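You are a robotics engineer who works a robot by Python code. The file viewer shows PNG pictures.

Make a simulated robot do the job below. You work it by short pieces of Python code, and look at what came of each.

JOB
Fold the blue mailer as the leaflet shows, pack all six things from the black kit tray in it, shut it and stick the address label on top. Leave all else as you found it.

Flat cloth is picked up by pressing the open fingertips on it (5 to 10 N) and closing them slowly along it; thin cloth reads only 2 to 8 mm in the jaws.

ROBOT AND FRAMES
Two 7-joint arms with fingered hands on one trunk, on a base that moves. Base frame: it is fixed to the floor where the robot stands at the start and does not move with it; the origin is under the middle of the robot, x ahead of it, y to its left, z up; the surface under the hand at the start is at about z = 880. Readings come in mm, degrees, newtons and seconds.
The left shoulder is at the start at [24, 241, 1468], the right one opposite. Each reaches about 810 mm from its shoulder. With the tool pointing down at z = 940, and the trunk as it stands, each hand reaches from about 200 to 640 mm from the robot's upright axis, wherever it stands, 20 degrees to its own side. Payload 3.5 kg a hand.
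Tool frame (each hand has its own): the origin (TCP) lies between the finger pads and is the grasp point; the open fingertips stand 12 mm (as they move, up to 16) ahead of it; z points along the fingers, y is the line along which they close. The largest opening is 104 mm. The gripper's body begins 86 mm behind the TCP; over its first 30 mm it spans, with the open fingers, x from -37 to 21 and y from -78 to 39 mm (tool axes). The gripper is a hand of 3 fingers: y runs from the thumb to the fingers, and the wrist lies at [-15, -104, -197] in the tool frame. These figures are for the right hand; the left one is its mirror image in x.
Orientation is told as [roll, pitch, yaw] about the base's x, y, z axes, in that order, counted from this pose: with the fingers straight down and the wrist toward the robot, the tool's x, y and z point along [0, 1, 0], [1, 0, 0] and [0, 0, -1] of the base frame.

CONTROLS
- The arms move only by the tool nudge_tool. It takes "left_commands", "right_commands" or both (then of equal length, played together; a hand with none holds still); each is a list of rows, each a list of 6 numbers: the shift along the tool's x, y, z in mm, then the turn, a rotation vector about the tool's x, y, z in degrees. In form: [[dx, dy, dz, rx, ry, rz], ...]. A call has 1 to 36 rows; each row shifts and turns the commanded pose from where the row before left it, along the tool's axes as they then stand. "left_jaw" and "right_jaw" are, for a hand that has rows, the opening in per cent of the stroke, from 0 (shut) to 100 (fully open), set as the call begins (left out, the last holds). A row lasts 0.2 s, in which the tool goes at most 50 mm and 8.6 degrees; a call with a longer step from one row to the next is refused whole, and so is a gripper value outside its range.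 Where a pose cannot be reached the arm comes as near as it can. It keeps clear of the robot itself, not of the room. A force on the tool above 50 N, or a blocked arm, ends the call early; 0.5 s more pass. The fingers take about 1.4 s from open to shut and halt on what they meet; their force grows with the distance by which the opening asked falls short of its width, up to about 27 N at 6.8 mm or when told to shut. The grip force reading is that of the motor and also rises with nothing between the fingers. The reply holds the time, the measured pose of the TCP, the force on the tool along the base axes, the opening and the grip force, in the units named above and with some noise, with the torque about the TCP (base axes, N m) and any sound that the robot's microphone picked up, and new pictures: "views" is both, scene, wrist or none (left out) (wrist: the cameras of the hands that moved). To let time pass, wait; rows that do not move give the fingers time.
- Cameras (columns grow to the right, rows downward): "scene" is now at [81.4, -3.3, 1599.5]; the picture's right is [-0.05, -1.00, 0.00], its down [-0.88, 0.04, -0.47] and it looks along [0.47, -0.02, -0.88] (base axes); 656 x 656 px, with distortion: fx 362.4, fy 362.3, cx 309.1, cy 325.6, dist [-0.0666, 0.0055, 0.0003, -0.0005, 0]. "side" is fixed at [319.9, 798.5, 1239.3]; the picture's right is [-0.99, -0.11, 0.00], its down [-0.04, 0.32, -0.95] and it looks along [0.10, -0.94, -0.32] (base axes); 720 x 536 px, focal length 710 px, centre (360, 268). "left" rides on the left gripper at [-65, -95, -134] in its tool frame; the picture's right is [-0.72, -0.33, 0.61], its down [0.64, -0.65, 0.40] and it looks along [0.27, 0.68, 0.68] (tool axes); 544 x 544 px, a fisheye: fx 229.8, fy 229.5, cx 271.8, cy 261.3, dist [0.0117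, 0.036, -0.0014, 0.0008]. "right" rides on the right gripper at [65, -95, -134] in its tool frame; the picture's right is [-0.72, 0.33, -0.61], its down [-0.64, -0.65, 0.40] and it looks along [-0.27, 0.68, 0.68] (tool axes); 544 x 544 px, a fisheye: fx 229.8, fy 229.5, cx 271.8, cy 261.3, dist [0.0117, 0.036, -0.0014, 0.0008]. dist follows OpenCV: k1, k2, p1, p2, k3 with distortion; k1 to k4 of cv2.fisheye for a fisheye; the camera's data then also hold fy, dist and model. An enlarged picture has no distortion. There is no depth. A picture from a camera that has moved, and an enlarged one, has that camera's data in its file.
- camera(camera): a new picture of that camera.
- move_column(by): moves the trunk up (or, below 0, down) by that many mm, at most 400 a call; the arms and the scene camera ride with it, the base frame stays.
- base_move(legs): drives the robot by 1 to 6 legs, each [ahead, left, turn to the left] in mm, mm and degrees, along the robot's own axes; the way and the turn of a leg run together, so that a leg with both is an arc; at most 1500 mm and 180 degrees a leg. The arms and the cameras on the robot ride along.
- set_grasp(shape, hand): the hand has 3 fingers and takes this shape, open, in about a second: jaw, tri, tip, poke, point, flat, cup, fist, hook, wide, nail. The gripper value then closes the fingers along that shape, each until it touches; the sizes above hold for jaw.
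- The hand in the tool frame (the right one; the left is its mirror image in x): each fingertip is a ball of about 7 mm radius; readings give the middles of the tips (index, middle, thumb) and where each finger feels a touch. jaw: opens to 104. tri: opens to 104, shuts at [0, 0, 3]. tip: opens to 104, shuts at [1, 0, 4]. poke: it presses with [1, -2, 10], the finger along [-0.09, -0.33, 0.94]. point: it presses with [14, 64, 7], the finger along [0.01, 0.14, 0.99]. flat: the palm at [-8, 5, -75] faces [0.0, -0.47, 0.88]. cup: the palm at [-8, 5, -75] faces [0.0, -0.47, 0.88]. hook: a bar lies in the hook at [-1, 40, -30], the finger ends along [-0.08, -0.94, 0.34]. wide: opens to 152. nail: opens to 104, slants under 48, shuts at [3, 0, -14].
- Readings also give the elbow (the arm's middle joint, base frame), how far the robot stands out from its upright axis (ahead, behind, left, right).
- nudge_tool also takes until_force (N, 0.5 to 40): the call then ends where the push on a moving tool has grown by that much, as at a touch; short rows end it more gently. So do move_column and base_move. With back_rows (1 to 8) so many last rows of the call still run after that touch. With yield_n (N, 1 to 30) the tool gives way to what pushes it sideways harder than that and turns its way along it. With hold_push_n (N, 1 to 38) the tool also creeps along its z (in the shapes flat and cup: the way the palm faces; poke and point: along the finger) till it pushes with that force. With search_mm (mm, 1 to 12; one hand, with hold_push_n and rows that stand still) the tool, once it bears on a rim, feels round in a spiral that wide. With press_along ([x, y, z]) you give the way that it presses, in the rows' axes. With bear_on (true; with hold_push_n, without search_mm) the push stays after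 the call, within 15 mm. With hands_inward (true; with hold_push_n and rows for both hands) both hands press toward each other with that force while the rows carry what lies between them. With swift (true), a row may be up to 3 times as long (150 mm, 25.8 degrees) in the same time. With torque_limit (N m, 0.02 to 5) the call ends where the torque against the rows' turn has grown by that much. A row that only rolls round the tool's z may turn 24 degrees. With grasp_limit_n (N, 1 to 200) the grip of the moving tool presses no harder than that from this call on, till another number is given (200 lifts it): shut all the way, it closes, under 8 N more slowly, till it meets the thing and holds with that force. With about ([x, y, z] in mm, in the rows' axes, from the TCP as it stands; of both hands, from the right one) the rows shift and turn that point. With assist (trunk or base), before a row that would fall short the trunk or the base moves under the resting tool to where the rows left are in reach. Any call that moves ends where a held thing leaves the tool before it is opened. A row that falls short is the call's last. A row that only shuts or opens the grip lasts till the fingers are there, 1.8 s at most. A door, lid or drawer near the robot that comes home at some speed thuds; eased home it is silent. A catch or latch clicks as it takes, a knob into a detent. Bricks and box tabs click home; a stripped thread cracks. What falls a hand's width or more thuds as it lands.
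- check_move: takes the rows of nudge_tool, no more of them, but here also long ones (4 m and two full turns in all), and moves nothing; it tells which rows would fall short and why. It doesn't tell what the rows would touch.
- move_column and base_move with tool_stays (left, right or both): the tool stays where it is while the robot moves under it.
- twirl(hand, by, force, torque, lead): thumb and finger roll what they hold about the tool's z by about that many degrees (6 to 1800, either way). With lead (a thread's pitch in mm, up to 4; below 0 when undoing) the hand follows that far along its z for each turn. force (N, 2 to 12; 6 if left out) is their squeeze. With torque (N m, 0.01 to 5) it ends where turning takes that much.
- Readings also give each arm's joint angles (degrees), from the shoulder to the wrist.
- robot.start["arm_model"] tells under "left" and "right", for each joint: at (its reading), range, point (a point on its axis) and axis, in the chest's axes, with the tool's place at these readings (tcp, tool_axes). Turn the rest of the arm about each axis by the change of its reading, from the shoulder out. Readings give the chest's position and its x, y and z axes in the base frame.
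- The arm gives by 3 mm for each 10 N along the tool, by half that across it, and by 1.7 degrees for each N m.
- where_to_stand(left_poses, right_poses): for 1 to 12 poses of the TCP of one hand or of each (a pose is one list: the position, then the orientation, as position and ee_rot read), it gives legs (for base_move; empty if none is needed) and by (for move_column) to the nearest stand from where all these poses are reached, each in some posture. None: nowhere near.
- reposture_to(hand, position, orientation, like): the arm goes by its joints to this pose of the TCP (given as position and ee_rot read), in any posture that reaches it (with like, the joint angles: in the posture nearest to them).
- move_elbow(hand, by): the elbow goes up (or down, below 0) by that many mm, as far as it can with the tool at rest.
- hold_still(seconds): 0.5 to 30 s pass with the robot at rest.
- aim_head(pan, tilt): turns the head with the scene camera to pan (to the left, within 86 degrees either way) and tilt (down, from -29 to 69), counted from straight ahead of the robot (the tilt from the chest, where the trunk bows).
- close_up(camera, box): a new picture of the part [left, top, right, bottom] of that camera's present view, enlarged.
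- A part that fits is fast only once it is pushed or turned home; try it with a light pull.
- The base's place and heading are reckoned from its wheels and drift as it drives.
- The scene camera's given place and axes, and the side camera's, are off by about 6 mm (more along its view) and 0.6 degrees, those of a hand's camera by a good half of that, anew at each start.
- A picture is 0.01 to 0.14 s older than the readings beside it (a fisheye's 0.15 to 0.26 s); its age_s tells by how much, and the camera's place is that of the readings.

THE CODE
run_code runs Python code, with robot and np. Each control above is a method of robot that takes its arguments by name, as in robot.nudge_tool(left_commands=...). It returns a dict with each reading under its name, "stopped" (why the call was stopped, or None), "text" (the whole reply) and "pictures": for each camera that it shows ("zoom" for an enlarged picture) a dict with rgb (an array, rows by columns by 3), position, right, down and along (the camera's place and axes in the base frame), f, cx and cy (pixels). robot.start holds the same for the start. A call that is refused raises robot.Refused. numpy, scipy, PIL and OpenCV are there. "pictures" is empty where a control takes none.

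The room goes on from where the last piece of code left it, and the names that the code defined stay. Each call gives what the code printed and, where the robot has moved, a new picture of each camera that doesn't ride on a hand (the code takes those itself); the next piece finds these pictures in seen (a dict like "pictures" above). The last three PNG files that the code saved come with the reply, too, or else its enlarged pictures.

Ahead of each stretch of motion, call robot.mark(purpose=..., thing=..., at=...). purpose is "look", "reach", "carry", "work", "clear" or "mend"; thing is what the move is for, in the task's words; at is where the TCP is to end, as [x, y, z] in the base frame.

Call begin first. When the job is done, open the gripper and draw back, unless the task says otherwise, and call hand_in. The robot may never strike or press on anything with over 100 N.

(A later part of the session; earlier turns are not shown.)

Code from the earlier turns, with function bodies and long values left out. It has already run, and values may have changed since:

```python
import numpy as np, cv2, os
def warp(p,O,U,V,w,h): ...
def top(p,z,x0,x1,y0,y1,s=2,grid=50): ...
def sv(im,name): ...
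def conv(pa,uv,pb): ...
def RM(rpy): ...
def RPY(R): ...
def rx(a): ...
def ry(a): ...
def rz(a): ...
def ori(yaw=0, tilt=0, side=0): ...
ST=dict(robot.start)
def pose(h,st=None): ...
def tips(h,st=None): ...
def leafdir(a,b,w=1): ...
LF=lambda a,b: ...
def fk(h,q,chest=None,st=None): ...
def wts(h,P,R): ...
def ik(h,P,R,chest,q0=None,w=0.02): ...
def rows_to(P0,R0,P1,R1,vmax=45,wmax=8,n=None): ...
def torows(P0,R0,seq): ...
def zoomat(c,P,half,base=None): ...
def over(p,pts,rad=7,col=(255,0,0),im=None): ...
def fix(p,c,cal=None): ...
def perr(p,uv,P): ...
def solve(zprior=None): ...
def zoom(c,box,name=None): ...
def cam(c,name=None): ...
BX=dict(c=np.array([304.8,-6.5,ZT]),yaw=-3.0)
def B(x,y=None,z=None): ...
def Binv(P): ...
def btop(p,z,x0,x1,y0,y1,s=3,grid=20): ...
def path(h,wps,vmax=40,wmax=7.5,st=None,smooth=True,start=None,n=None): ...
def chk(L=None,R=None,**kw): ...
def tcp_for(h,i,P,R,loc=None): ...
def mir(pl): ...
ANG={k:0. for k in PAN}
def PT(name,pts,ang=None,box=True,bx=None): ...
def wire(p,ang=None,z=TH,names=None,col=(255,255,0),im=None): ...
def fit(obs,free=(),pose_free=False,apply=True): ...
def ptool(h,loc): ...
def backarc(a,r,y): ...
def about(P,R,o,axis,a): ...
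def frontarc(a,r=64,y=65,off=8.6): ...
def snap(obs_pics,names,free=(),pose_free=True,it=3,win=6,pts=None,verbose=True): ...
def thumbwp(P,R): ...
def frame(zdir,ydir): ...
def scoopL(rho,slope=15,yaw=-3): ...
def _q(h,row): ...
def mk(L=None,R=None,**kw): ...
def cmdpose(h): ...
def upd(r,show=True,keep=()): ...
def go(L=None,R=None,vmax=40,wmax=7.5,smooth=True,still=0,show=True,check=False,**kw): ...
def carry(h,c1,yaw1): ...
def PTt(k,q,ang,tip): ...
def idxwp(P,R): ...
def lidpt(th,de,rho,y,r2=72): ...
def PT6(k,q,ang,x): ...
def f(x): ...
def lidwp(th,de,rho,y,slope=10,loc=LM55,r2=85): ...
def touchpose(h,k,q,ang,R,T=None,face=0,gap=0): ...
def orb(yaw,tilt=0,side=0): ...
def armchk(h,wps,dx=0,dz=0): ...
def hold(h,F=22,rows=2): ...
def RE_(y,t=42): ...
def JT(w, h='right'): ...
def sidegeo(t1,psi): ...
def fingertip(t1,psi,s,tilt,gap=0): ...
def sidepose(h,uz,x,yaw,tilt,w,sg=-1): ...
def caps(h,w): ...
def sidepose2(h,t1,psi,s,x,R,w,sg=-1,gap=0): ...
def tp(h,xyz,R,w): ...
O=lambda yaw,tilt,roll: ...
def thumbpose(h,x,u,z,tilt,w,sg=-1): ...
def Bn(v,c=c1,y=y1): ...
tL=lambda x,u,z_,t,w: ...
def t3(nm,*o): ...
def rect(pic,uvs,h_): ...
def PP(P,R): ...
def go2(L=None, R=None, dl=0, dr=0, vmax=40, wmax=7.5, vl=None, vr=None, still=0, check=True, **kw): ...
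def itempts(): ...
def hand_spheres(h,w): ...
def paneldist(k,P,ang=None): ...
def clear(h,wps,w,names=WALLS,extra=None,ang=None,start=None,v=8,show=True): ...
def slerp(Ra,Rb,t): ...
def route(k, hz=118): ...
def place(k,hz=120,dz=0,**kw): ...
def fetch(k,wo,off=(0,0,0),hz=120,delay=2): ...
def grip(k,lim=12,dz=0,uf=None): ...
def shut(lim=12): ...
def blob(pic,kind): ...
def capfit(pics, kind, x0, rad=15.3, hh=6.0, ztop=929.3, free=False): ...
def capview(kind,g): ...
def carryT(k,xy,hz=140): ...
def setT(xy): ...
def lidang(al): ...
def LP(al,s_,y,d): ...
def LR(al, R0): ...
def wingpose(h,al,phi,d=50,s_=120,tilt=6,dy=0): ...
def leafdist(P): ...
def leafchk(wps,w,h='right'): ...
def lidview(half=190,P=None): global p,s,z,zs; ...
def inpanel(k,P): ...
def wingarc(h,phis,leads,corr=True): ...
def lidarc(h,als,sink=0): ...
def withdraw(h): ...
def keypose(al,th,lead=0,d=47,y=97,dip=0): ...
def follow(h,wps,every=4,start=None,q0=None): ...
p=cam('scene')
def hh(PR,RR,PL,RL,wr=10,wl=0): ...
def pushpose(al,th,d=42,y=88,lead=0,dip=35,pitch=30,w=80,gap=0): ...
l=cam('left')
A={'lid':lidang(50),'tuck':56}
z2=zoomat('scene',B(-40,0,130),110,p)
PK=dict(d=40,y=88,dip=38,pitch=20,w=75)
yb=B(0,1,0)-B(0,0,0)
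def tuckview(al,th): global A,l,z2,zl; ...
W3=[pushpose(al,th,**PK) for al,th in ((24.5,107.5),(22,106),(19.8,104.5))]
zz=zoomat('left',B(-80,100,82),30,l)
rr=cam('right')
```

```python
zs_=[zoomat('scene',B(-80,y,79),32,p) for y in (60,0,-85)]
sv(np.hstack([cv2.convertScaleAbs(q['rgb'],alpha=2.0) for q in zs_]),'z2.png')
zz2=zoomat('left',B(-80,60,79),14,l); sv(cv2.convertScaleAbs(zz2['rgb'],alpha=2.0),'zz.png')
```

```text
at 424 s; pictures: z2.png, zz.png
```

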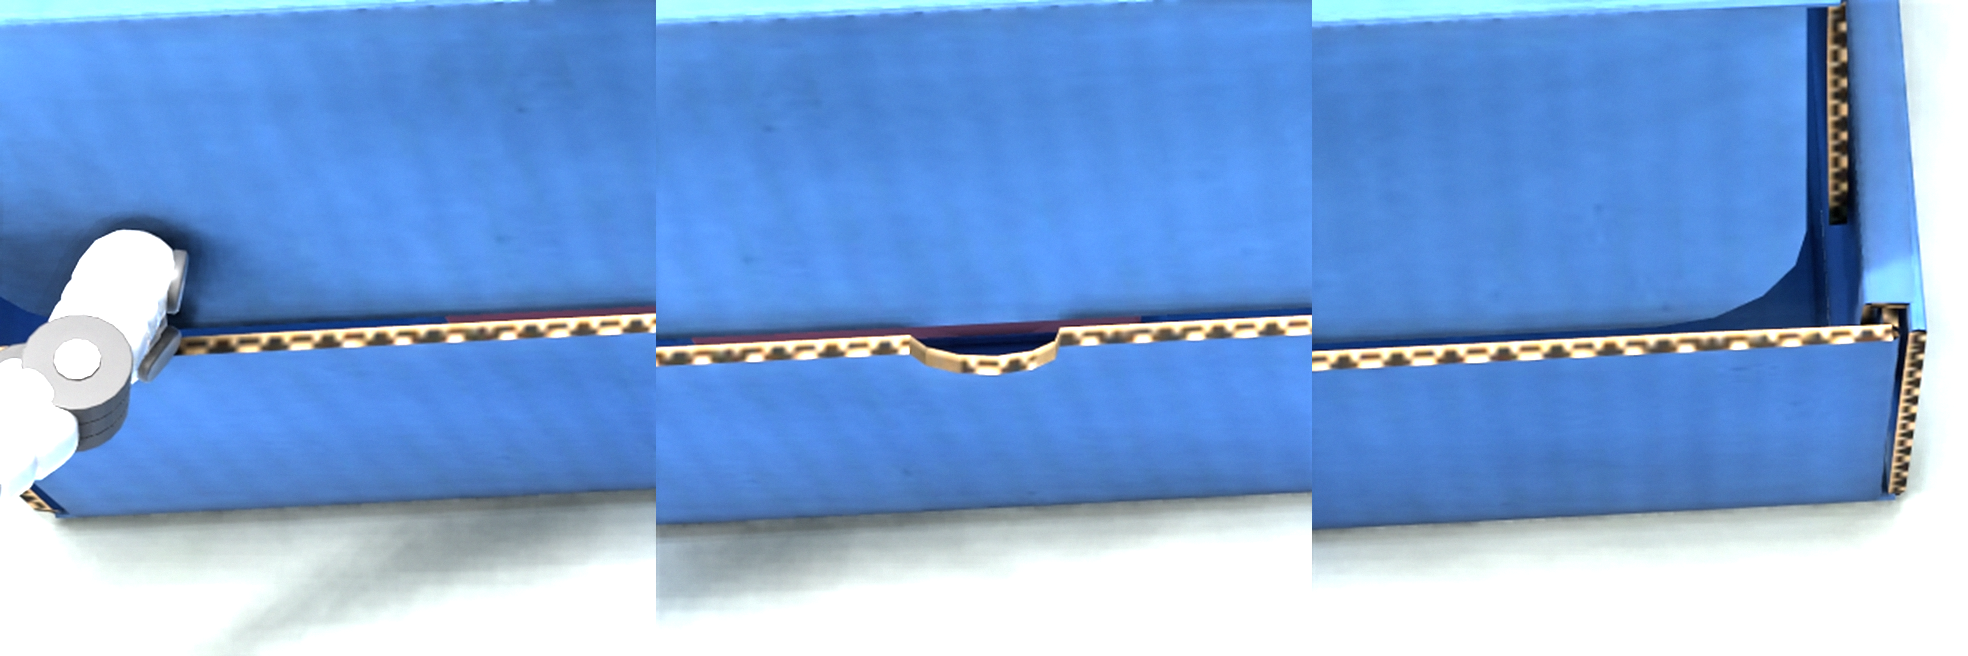

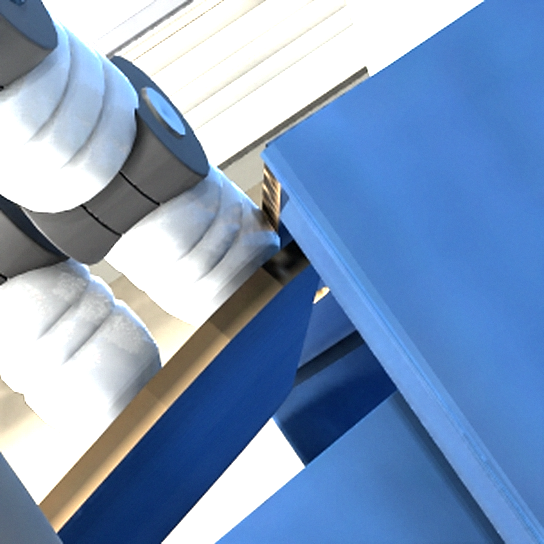

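```python
ANG.update(lid=lidang(25),tuck=102)
Pm,Rm=pose('left'); TT=(tips('left')-Pm)@Rm; print(TT.round(1))
Pc,Rc=cmdpose('left'); CI=Pc+Rc@TT[0]; print(Binv(CI).round(1),Binv(Pc+Rc@TT[2]).round(1))
def two(I,T,pitch):
    # index centre at I, thumb in the direction of T; the fingers point to -y and down by pitch
    u=(I-T)/np.linalg.norm(I-T); ut=(TT[0]-TT[2])/np.linalg.norm(TT[0]-TT[2])
    F1=frame(-yb*np.cos(np.radians(pitch))+np.array([0,0,-1])*np.sin(np.radians(pitch)),u) if False else None
    zd=-yb*np.cos(np.radians(pitch))+np.array([0,0,-1.])*np.sin(np.radians(pitch)); zd-=u*(zd@u); zd/=np.linalg.norm(zd)
    zt=np.array([0,0,1.]); zt-=ut*(zt@ut); zt/=np.linalg.norm(zt)
    R=np.c_[np.cross(u,zd),u,zd]@np.c_[np.cross(ut,zt),ut,zt].T
    return I-R@TT[0],R
LL=np.linalg.norm(TT[0]-TT[2]); print(LL)
W=[two(CI+[0,0,0.3],B(-14,137,126),22),two(CI+[0,0,0.5],B(-10,117,139),24),two(CI+[0,0,0.5],B(-4,99,136),26),two(CI+[0,0,0.5],B(0,96,127),26)]
SL=hand_spheres('left',75); q=None; ch=np.array(ST['chest position'])
prev=Rc
for P,R in path('left',W,start=(Pc,Rc),vmax=8,wmax=4):
    q,e,pts=ik('left',P,R,ch,q); Wd=P+SL[:,:3]@R.T; dd={k:(paneldist(k,Wd)-SL[:,3]) for k in('wingL','lid','front','outL')}
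    T3=P+TT@R.T
    print(Binv(T3[0]).round(1),Binv(T3[2]).round(),'mid',inpanel('tuck',T3[:2])[:,2].round(1),q.round(),round(e,1),{k:(round(v.min()),int(v.argmin())) for k,v in dd.items()},round(hh(*pose('right'),P,R,10,75)))
chk(L=W)
```

```text
[[ -6.2  45.9   3.8]
 [ 11.5  45.6   3.3]
 [  0.2 -46.9   3.5]]
[-81.1  89.8  85.8] [ -6.1 141.6 104.5]
93.02091162743994
[-81.5  89.9  86. ] [ -7. 141. 109.] mid [-5.8 -9.1] [ -7.  58. -20. 106. -55.  62.  -6.] 0.0 {'wingL': (19, 30), 'lid': (21, 30), 'front': (0, 0), 'outL': (20, 6)} 95
[-81.7  89.9  86.1] [ -8. 140. 113.] mid [ -6.  -10.3] [ -8.  57. -18. 107. -55.  61.  -9.] 0.0 {'wingL': (18, 30), 'lid': (20, 30), 'front': (0, 0), 'outL': (19, 6)} 96
[-81.7  89.9  86.2] [ -9. 140. 117.] mid [ -6.1 -11.4] [-10.  57. -17. 107. -56.  61. -13.] 0.0 {'wingL': (18, 30), 'lid': (18, 30), 'front': (0, 0), 'outL': (19, 6)} 97
[-81.6  89.9  86.2] [-11. 139. 121.] mid [ -6.  -12.2] [-11.  57. -16. 107. -56.  61. -16.] 0.0 {'wingL': (17, 30), 'lid': (17, 30), 'front': (0, 0), 'outL': (18, 6)} 98
[-81.3  89.8  86.1] [-12. 138. 125.] mid [ -5.7 -12.8] [-12.  56. -15. 108. -56.  61. -20.] 0.0 {'wingL': (17, 30), 'lid': (17, 30), 'front': (0, 0), 'outL': (18, 6)} 99
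[-81.6  90.5  86.2] [-13. 137. 128.] mid [ -5.9 -13.9] [-12.  56. -15. 108. -57.  62. -22.] 0.0 {'wingL': (15, 30), 'lid': (15, 30), 'front': (0, 0), 'outL': (17, 6)} 100
[-82.2  91.   86.6] [-12. 133. 131.] mid [ -6.6 -15.2] [ -9.  56. -16. 107. -58.  63. -22.] 0.0 {'wingL': (13, 30), 'lid': (13, 30), 'front': (0, 0), 'outL': (16, 6)} 98
[-82.3  90.8  87. ] [-12. 129. 134.] mid [ -6.8 -15.9] [ -7.  57. -17. 107. -59.  65. -22.] 0.0 {'wingL': (10, 30), 'lid': (10, 30), 'front': (1, 0), 'outL': (15, 6)} 97
[-82.   90.3  87.1] [-11. 124. 137.] mid [ -6.5 -16.2] [ -5.  56. -19. 107. -61.  67. -23.] 0.0 {'wingL': (8, 30), 'lid': (8, 30), 'front': (1, 0), 'outL': (14, 7)} 94
[-81.3  89.9  86.6] [-10. 119. 139.] mid [ -5.8 -16.1] [ -2.  56. -20. 107. -63.  69. -23.] 0.0 {'wingL': (8, 30), 'lid': (8, 30), 'front': (0, 1), 'outL': (12, 7)} 92
[-81.2  89.8  86.3] [ -8. 114. 139.] mid [ -5.6 -16. ] [  1.  56. -22. 106. -64.  71. -21.] 0.0 {'wingL': (7, 30), 'lid': (7, 30), 'front': (0, 1), 'outL': (11, 7)} 90
[-81.2  89.6  86.3] [ -7. 109. 138.] mid [ -5.6 -16. ] [  5.  55. -24. 106. -66.  74. -19.] 0.0 {'wingL': (8, 30), 'lid': (8, 30), 'front': (0, 1), 'outL': (11, 7)} 87
[-81.1  89.4  86.3] [ -5. 104. 138.] mid [ -5.5 -15.8] [  9.  55. -26. 105. -68.  77. -17.] 0.0 {'wingL': (10, 31), 'lid': (8, 30), 'front': (0, 0), 'outL': (10, 7)} 84
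[-81.1  89.8  86.3] [ -3.  99. 136.] mid [ -5.5 -15.8] [ 12.  54. -28. 104. -69.  80. -14.] 0.0 {'wingL': (11, 31), 'lid': (8, 30), 'front': (0, 0), 'outL': (10, 7)} 82
[-81.4  89.5  86.7] [ -1.  97. 133.] mid [ -5.9 -15.5] [ 15.  53. -30. 102. -69.  83. -12.] 0.0 {'wingL': (10, 32), 'lid': (5, 30), 'front': (1, 0), 'outL': (11, 7)} 79
[-81.1  89.8  86.3] [  2.  96. 128.] mid [ -5.5 -14.4] [ 17.  51. -32. 100. -69.  86.  -9.] 0.0 {'wingL': (7, 32), 'lid': (2, 30), 'front': (0, 0), 'outL': (10, 7)} 76
9 rows; every row is in reach
left fingertips at the last pose, as now bent (base frame): [[320.0, 69.0, 967.0], [312.0, 65.0, 981.0], [399.0, 41.0, 1009.0]]
at 424 s; pictures: scene, side
```

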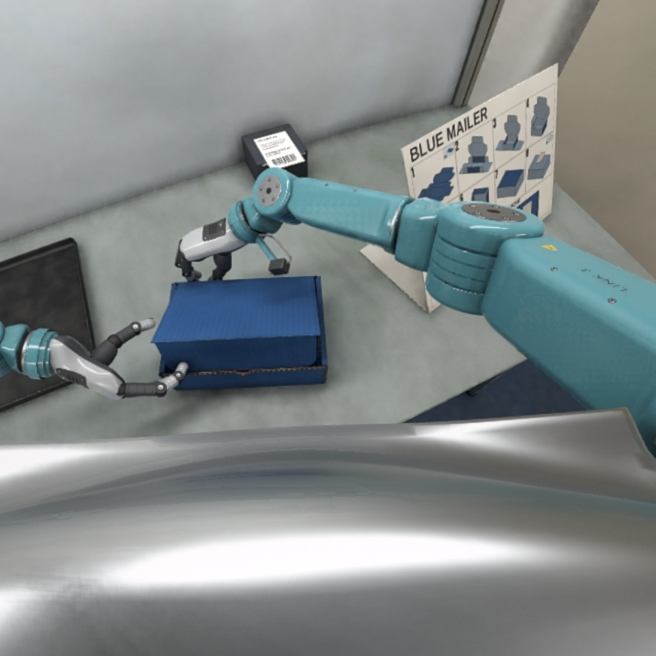

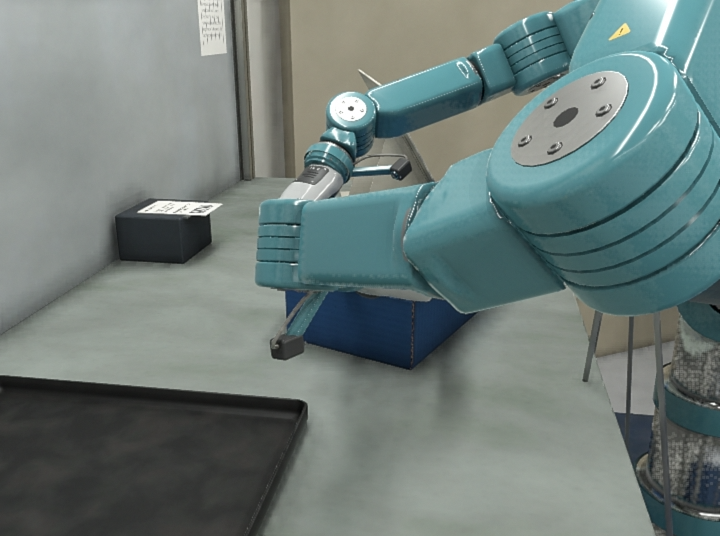

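```python
def dense(W,I0,start,n=4):
    out=[]; Ra=start[1]; Ia=start[0]+start[1]@TT[0]
    for P,R in W:
        Ib=P+R@TT[0]
        for t in np.arange(1,n+1)/n:
            Rm_=slerp(Ra,R,t); out.append((Ia+(Ib-Ia)*t-Rm_@TT[0],Rm_))
        Ra,Ia=R,Ib
    return out
I1=CI+[0,0,0.6]
W=[two(CI+[0,0,0.3],B(-13,135,127),22),two(I1,B(-9,117,138),24),two(I1,B(-4,99,135),26),two(I1,B(1,96,126),26),two(I1,B(4,96,119),26)]
WD=dense(W,CI,(Pc,Rc),3)
print(Binv(WD[-1][0]+WD[-1][1]@TT[2]).round(1), inpanel('lid',WD[-1][0]+TT@WD[-1][1].T).round(1))
robot.mark(purpose='work',thing='lid of the blue mailer',at=W[-1][0].round().tolist())
r=go2(L=WD,vmax=8,wmax=4,still=3)
tuckview(22,101)
```

```text
[  5.6  96.1 119.6] [[310.5  89.8  62.8]
 [320.8  83.   50.2]
 [246.1  96.1  -3.9]]
t 428.2 stopped: None
  L [359.7  56.6 990.2] [ 67.3  17.4 160.9] F [-1.7  0.3  2.7] w 79.6 g 0.0 elb [ 297.  400. 1147.]
  R [480.8 -17.2 942.4] [  0.2 -15.   66. ] F [ 1.3 -0.7 -0.5] w 12.0 g 0.0 elb [ 186. -260. 1194.]
   ['left_touch: [[-7.6, 42.2, 5.9], -, [-3.0, -43.0, 5.4]]', 'right_touch: [[14.0, 21.8, -11.2], -, -]']
left tips [[-81.3, 89.5, 90.0], [-85.4, 82.7, 105.9], [5.4, 95.6, 124.5]]
right tips [[94.9, 89.6, 62.8], [111.1, 89.2, 63.2], [100.5, 65.3, 56.5]]
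at 428 s; pictures: scene, side, z2.png, zl.png
```

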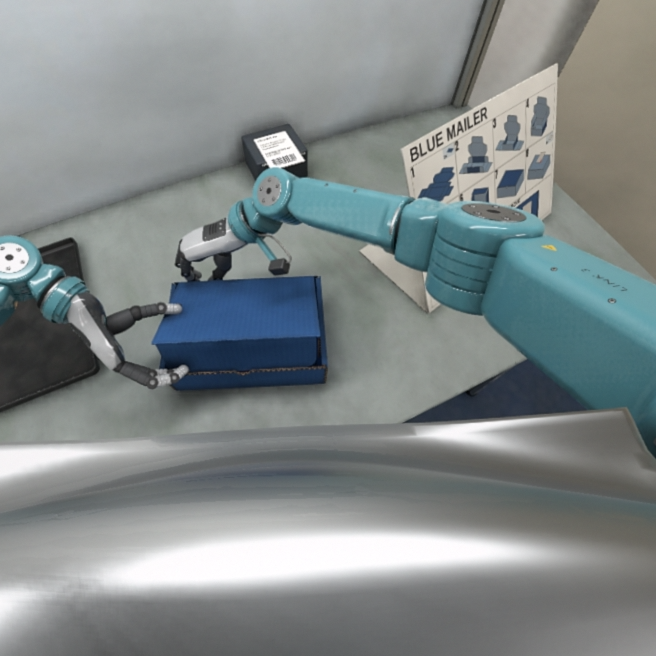

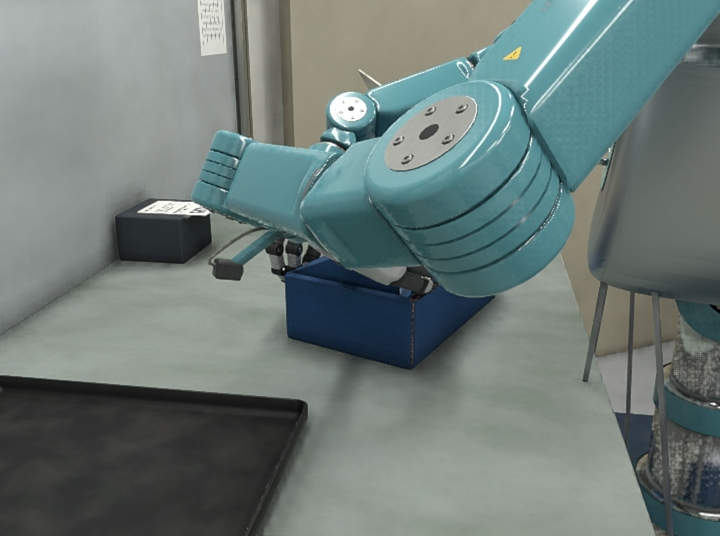

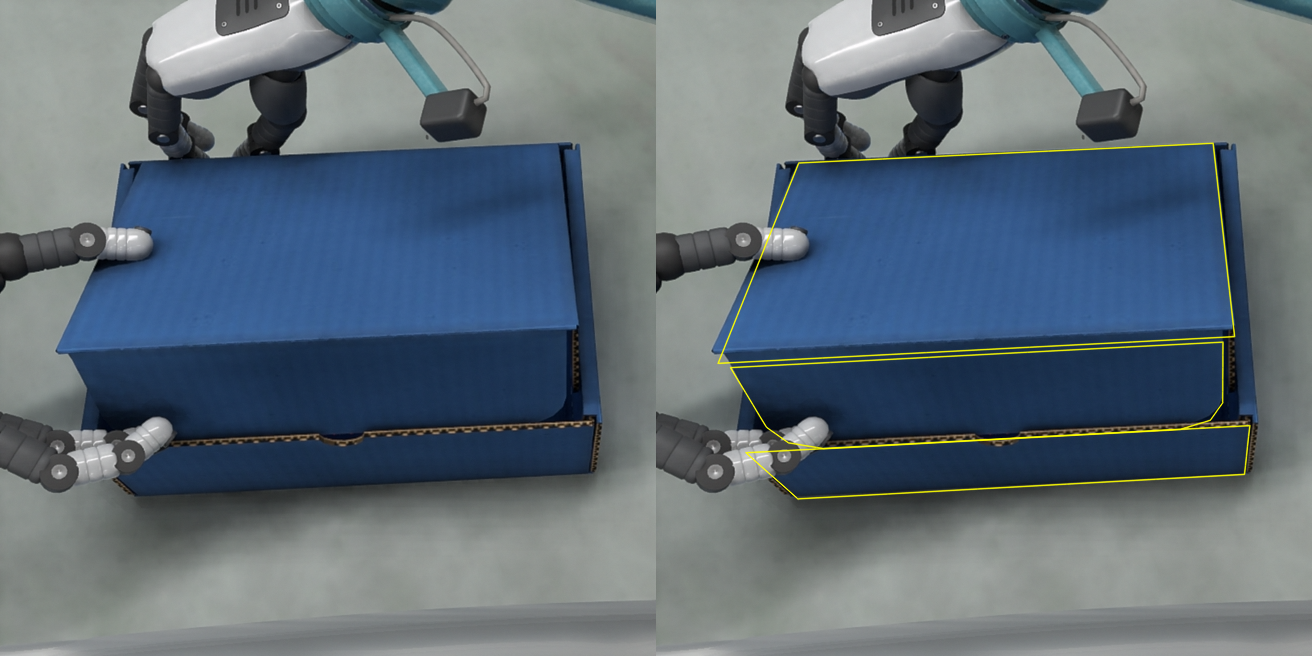

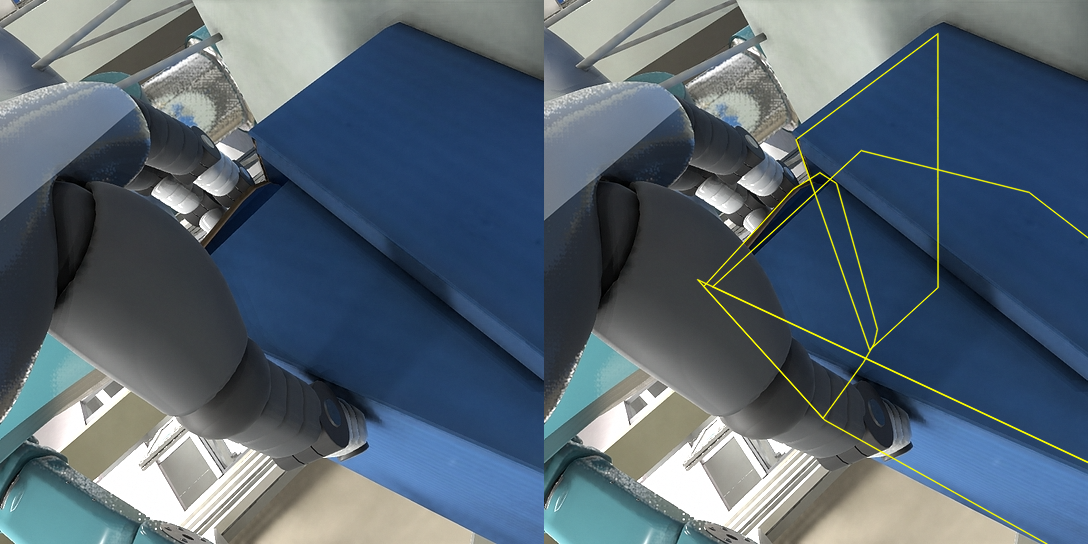

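```python
Pc,Rc=cmdpose('left'); T0=Pc+Rc@TT[2]; I0=Pc+Rc@TT[0]; o=PT('lid',[159.3,0,1.4])
def thumbpose(dal,zi,pitch=26,slide=0):
    T=about(T0,np.eye(3),o,-yb,dal)[0]; Tb=Binv(T)+[slide,0,0]; Ib=Binv(I0).copy(); Ib[2]=zi
    Ib[0]=Tb[0]-np.sqrt(LL**2-(Tb[1]-Ib[1])**2-(Tb[2]-Ib[2])**2)
    return two(B(*Ib),B(*Tb),pitch)
W=[thumbpose(2.5,85.5,slide=2),thumbpose(5,85.5,slide=2),thumbpose(8,85.5,slide=1.5)]
for P,R in W: print(Binv(P+TT@R.T).round(1).tolist())
r=go2(L=W,vmax=5,wmax=3,still=3,until_force=14)
tuckview(17,98)
```

```text
[[-81.7, 89.8, 85.5], [-85.2, 82.9, 101.4], [5.9, 96.1, 116.2]]
[[-84.4, 89.8, 85.5], [-87.2, 82.9, 101.5], [4.4, 96.1, 112.7]]
[[-87.7, 89.8, 85.5], [-89.7, 82.8, 101.6], [2.2, 96.1, 108.5]]
t 429.9 stopped: None
  L [356.5  58.6 984.2] [ 66.1  11.2 160.8] F [ 0.2 -0.1  3.6] w 78.2 g 0.0 elb [ 302.  393. 1145.]
  R [480.7 -17.2 942.4] [  0.1 -15.   66. ] F [ 0.8  0.2 -0.1] w 11.2 g 0.0 elb [ 186. -260. 1194.]
   ['left_touch: [-, -, [-5.1, -44.3, 5.4]]', 'right_touch: [[14.2, 21.3, -11.2], -, -]']
left tips [[-87.1, 90.0, 88.6], [-89.3, 83.1, 104.7], [3.5, 96.2, 111.9]]
right tips [[94.7, 91.9, 61.5], [111.0, 89.1, 63.3], [100.4, 65.3, 56.5]]
at 430 s; pictures: scene, side, z2.png, zl.png
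```

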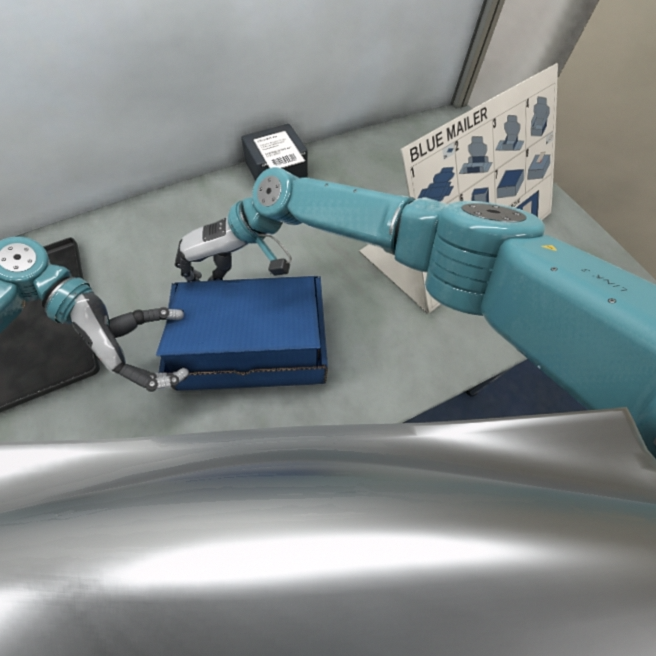

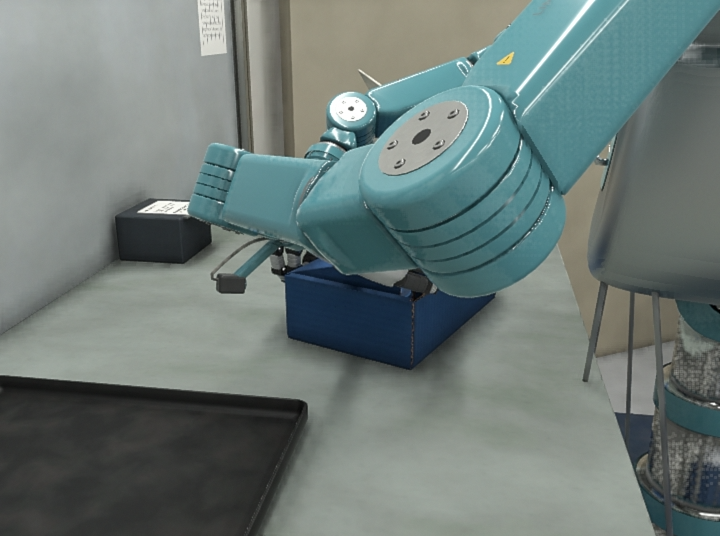

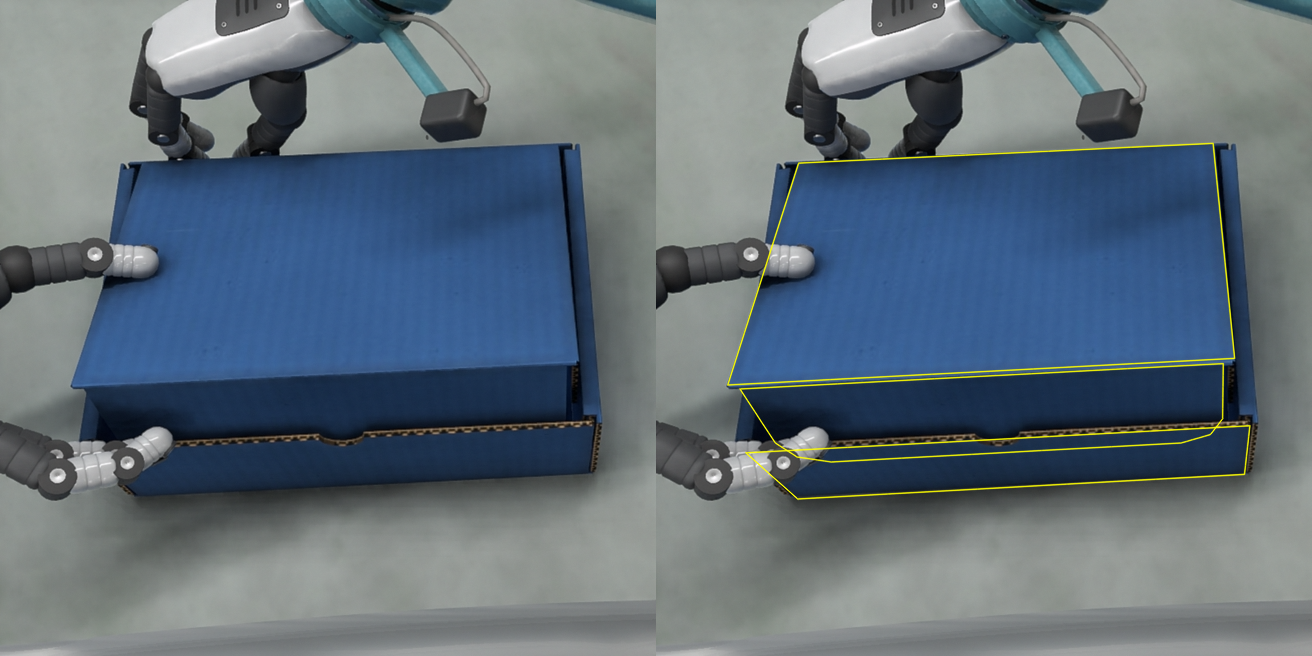

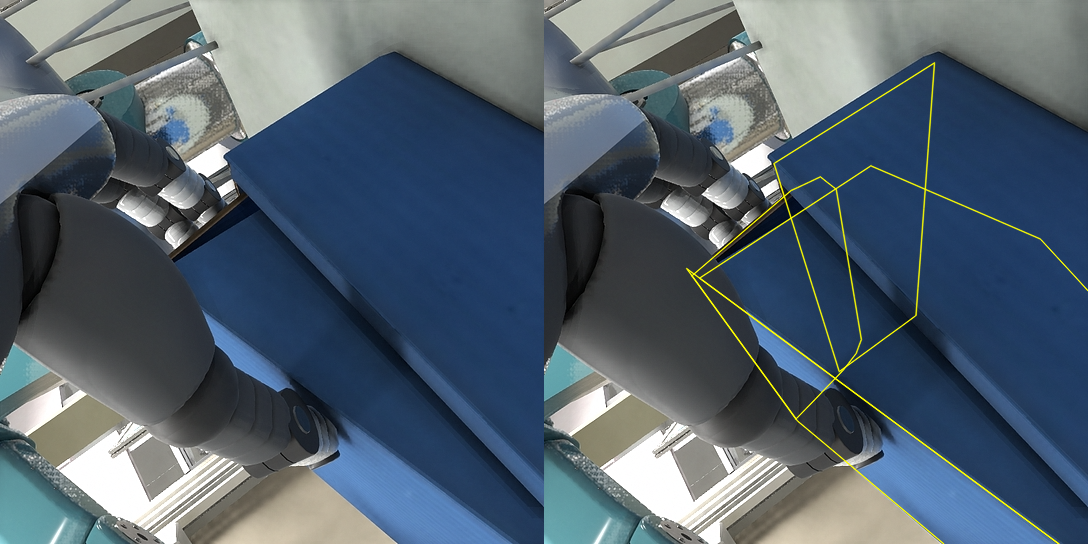

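```python
W=[thumbpose(d,zi,slide=1) for d,zi in ((12,85.5),(16,85.5),(20,85.5),(24,85.5),(27,85),(30,84))]
for P,R in W: print(Binv(P+TT@R.T).round(1).tolist())
ANG.update(lid=lidang(0),tuck=90); clear('left',W[-3:],75,start=W[-3])
robot.mark(purpose='work',thing='lid of the blue mailer',at=W[-1][0].round().tolist())
r=go2(L=W,vmax=5,wmax=3,still=3,until_force=7)
tuckview(0,90)
```

```text
[[-91.3, 89.8, 85.5], [-92.3, 82.7, 101.7], [-0.1, 96.1, 102.7]]
[[-93.6, 89.8, 85.5], [-93.6, 82.7, 101.7], [-1.5, 96.1, 96.8]]
[[-95.2, 89.8, 85.5], [-94.1, 82.6, 101.7], [-2.5, 96.1, 90.8]]
[[-95.9, 89.8, 85.5], [-93.8, 82.7, 101.5], [-3.1, 96.1, 84.8]]
[[-96.0, 89.8, 85.0], [-93.2, 82.7, 100.9], [-3.3, 96.1, 80.3]]
[[-95.7, 89.8, 84.0], [-92.2, 82.7, 99.8], [-3.2, 96.1, 75.7]]
{'front': (5.5, [-49.0, 95.0, 84.0], [-6.0, 45.0, 3.0]), 'lid': (-8.1, [-49.0, 95.0, 84.0], [0.0, -52.0, -10.0]), 'tuck': (10.5, [-49.0, 95.0, 84.0], [-6.0, 45.0, 3.0]), 'wingL': (-6.2, [-49.0, 95.0, 84.0], [0.0, -54.0, -16.0]), 'outL': (-2.8, [-49.0, 95.0, 84.0], [0.0, -51.0, -24.0]), 'inL': (-4.4, [-49.0, 95.0, 84.0], [0.0, -54.0, -16.0])}
t 432.2 stopped: stopped in row 9 (left hand): the force on the tool changed by as much as was asked; the commanded pose now lies on the row's line, as far along as the tool got
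  L [353.8  59.3 970.9] [ 64.1  -6.2 161. ] F [-0.1 -0.5  4.7] w 78.1 g 0.1 elb [ 312.  363. 1134.]
  R [481.3 -18.2 942.4] [  0.1 -15.   66. ] F [ 0.6  0.3 -0.2] w 11.4 g 0.0 elb [ 186. -260. 1194.]
   ['left_touch: [-, -, [-2.5, -51.2, 11.3]]']
left tips [[-92.6, 89.4, 89.1], [-89.9, 82.3, 105.1], [-1.9, 95.8, 86.3]]
right tips [[95.5, 89.2, 63.1], [112.0, 88.5, 63.3], [101.4, 64.6, 56.5]]
at 432 s; pictures: scene, side, z2.png, zl.png
```

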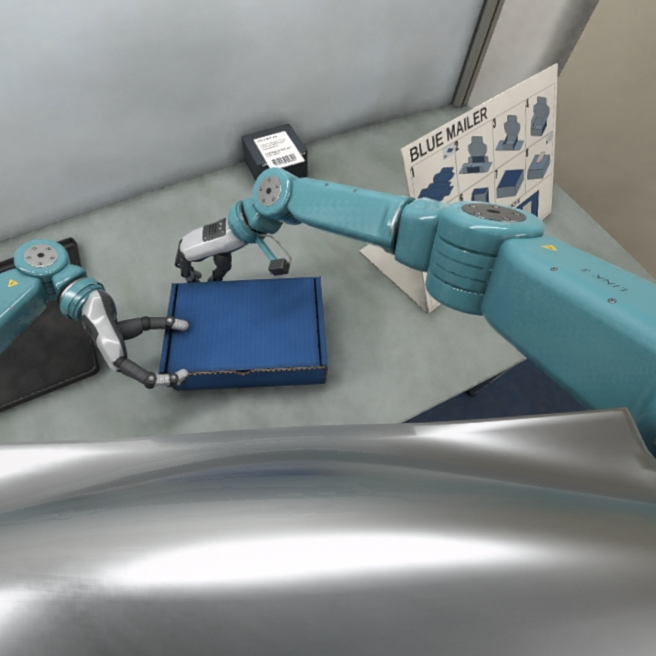

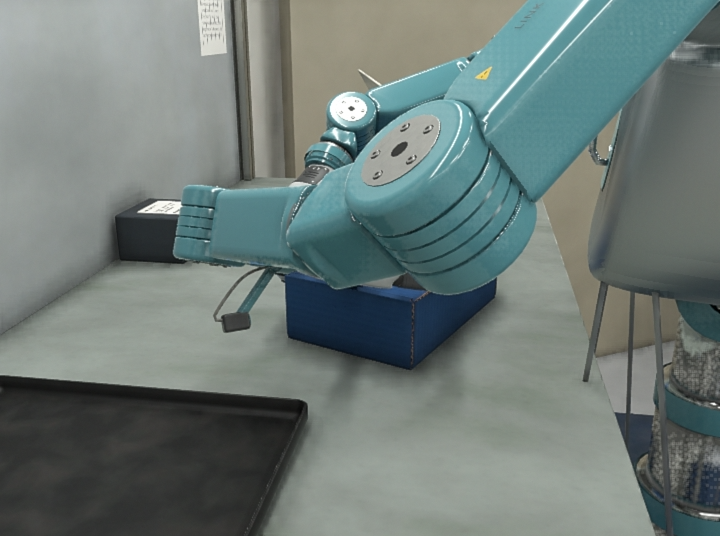

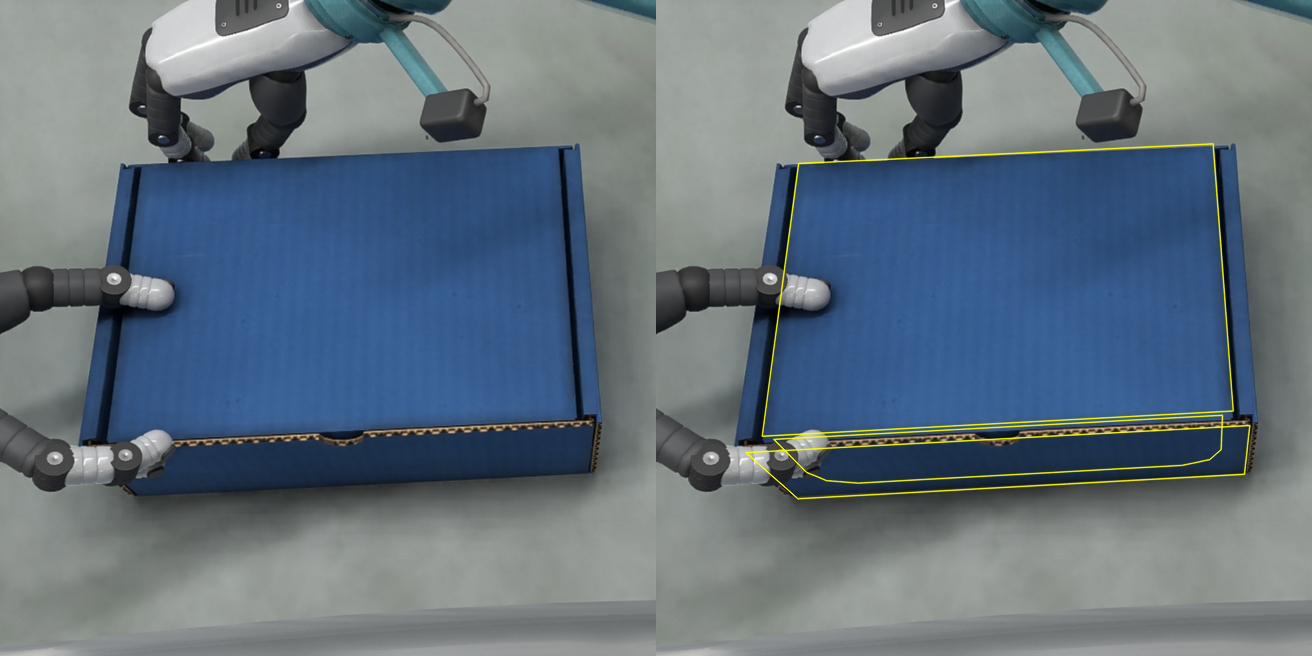

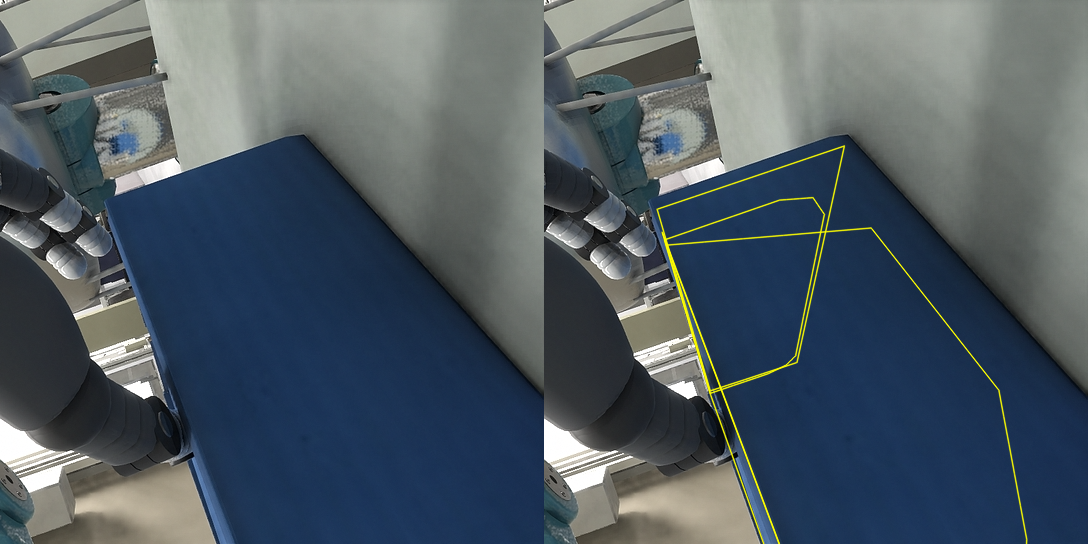

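```python
PL,RL=cmdpose('left'); PR,RR=cmdpose('right'); xb=B(1,0,0)-B(0,0,0)
robot.mark(purpose='clear',thing='blue mailer',at=(PL+[0,0,20]).round().tolist())
r=go2(L=[(PL+[0,0,8],RL),(PL+[0,0,22]+yb*2,RL)],R=[(PR+xb*8+[0,0,12],RR),(PR+xb*12+[0,0,50],RR)],vl=6,vr=14,still=3)
tuckview(0,90)
print(ST['stands out'],ST['trunk travel left (down, up)'])
```

```text
t 434.1 stopped: None
  L [353.3  63.4 990.4] [ 63.7  -7.  161.1] F [-0.1  0.   0.7] w 75.7 g 0.0 elb [ 313.  369. 1134.]
  R [490.4 -21.2 992.1] [  0.1 -15.   66. ] F [-0.3 -0.2 -0.8] w 11.4 g 0.0 elb [ 194. -277. 1219.]
   []
left tips [[-94.8, 92.9, 109.2], [-91.8, 85.7, 125.1], [-1.8, 100.7, 102.9]]
right tips [[105.0, 90.3, 112.8], [121.5, 89.5, 113.0], [110.9, 65.7, 106.2]]
[548.0, 240.0, 515.0, 296.0] [-431.0, 323.0]
at 434 s; pictures: scene, side, z2.png, zl.png
```

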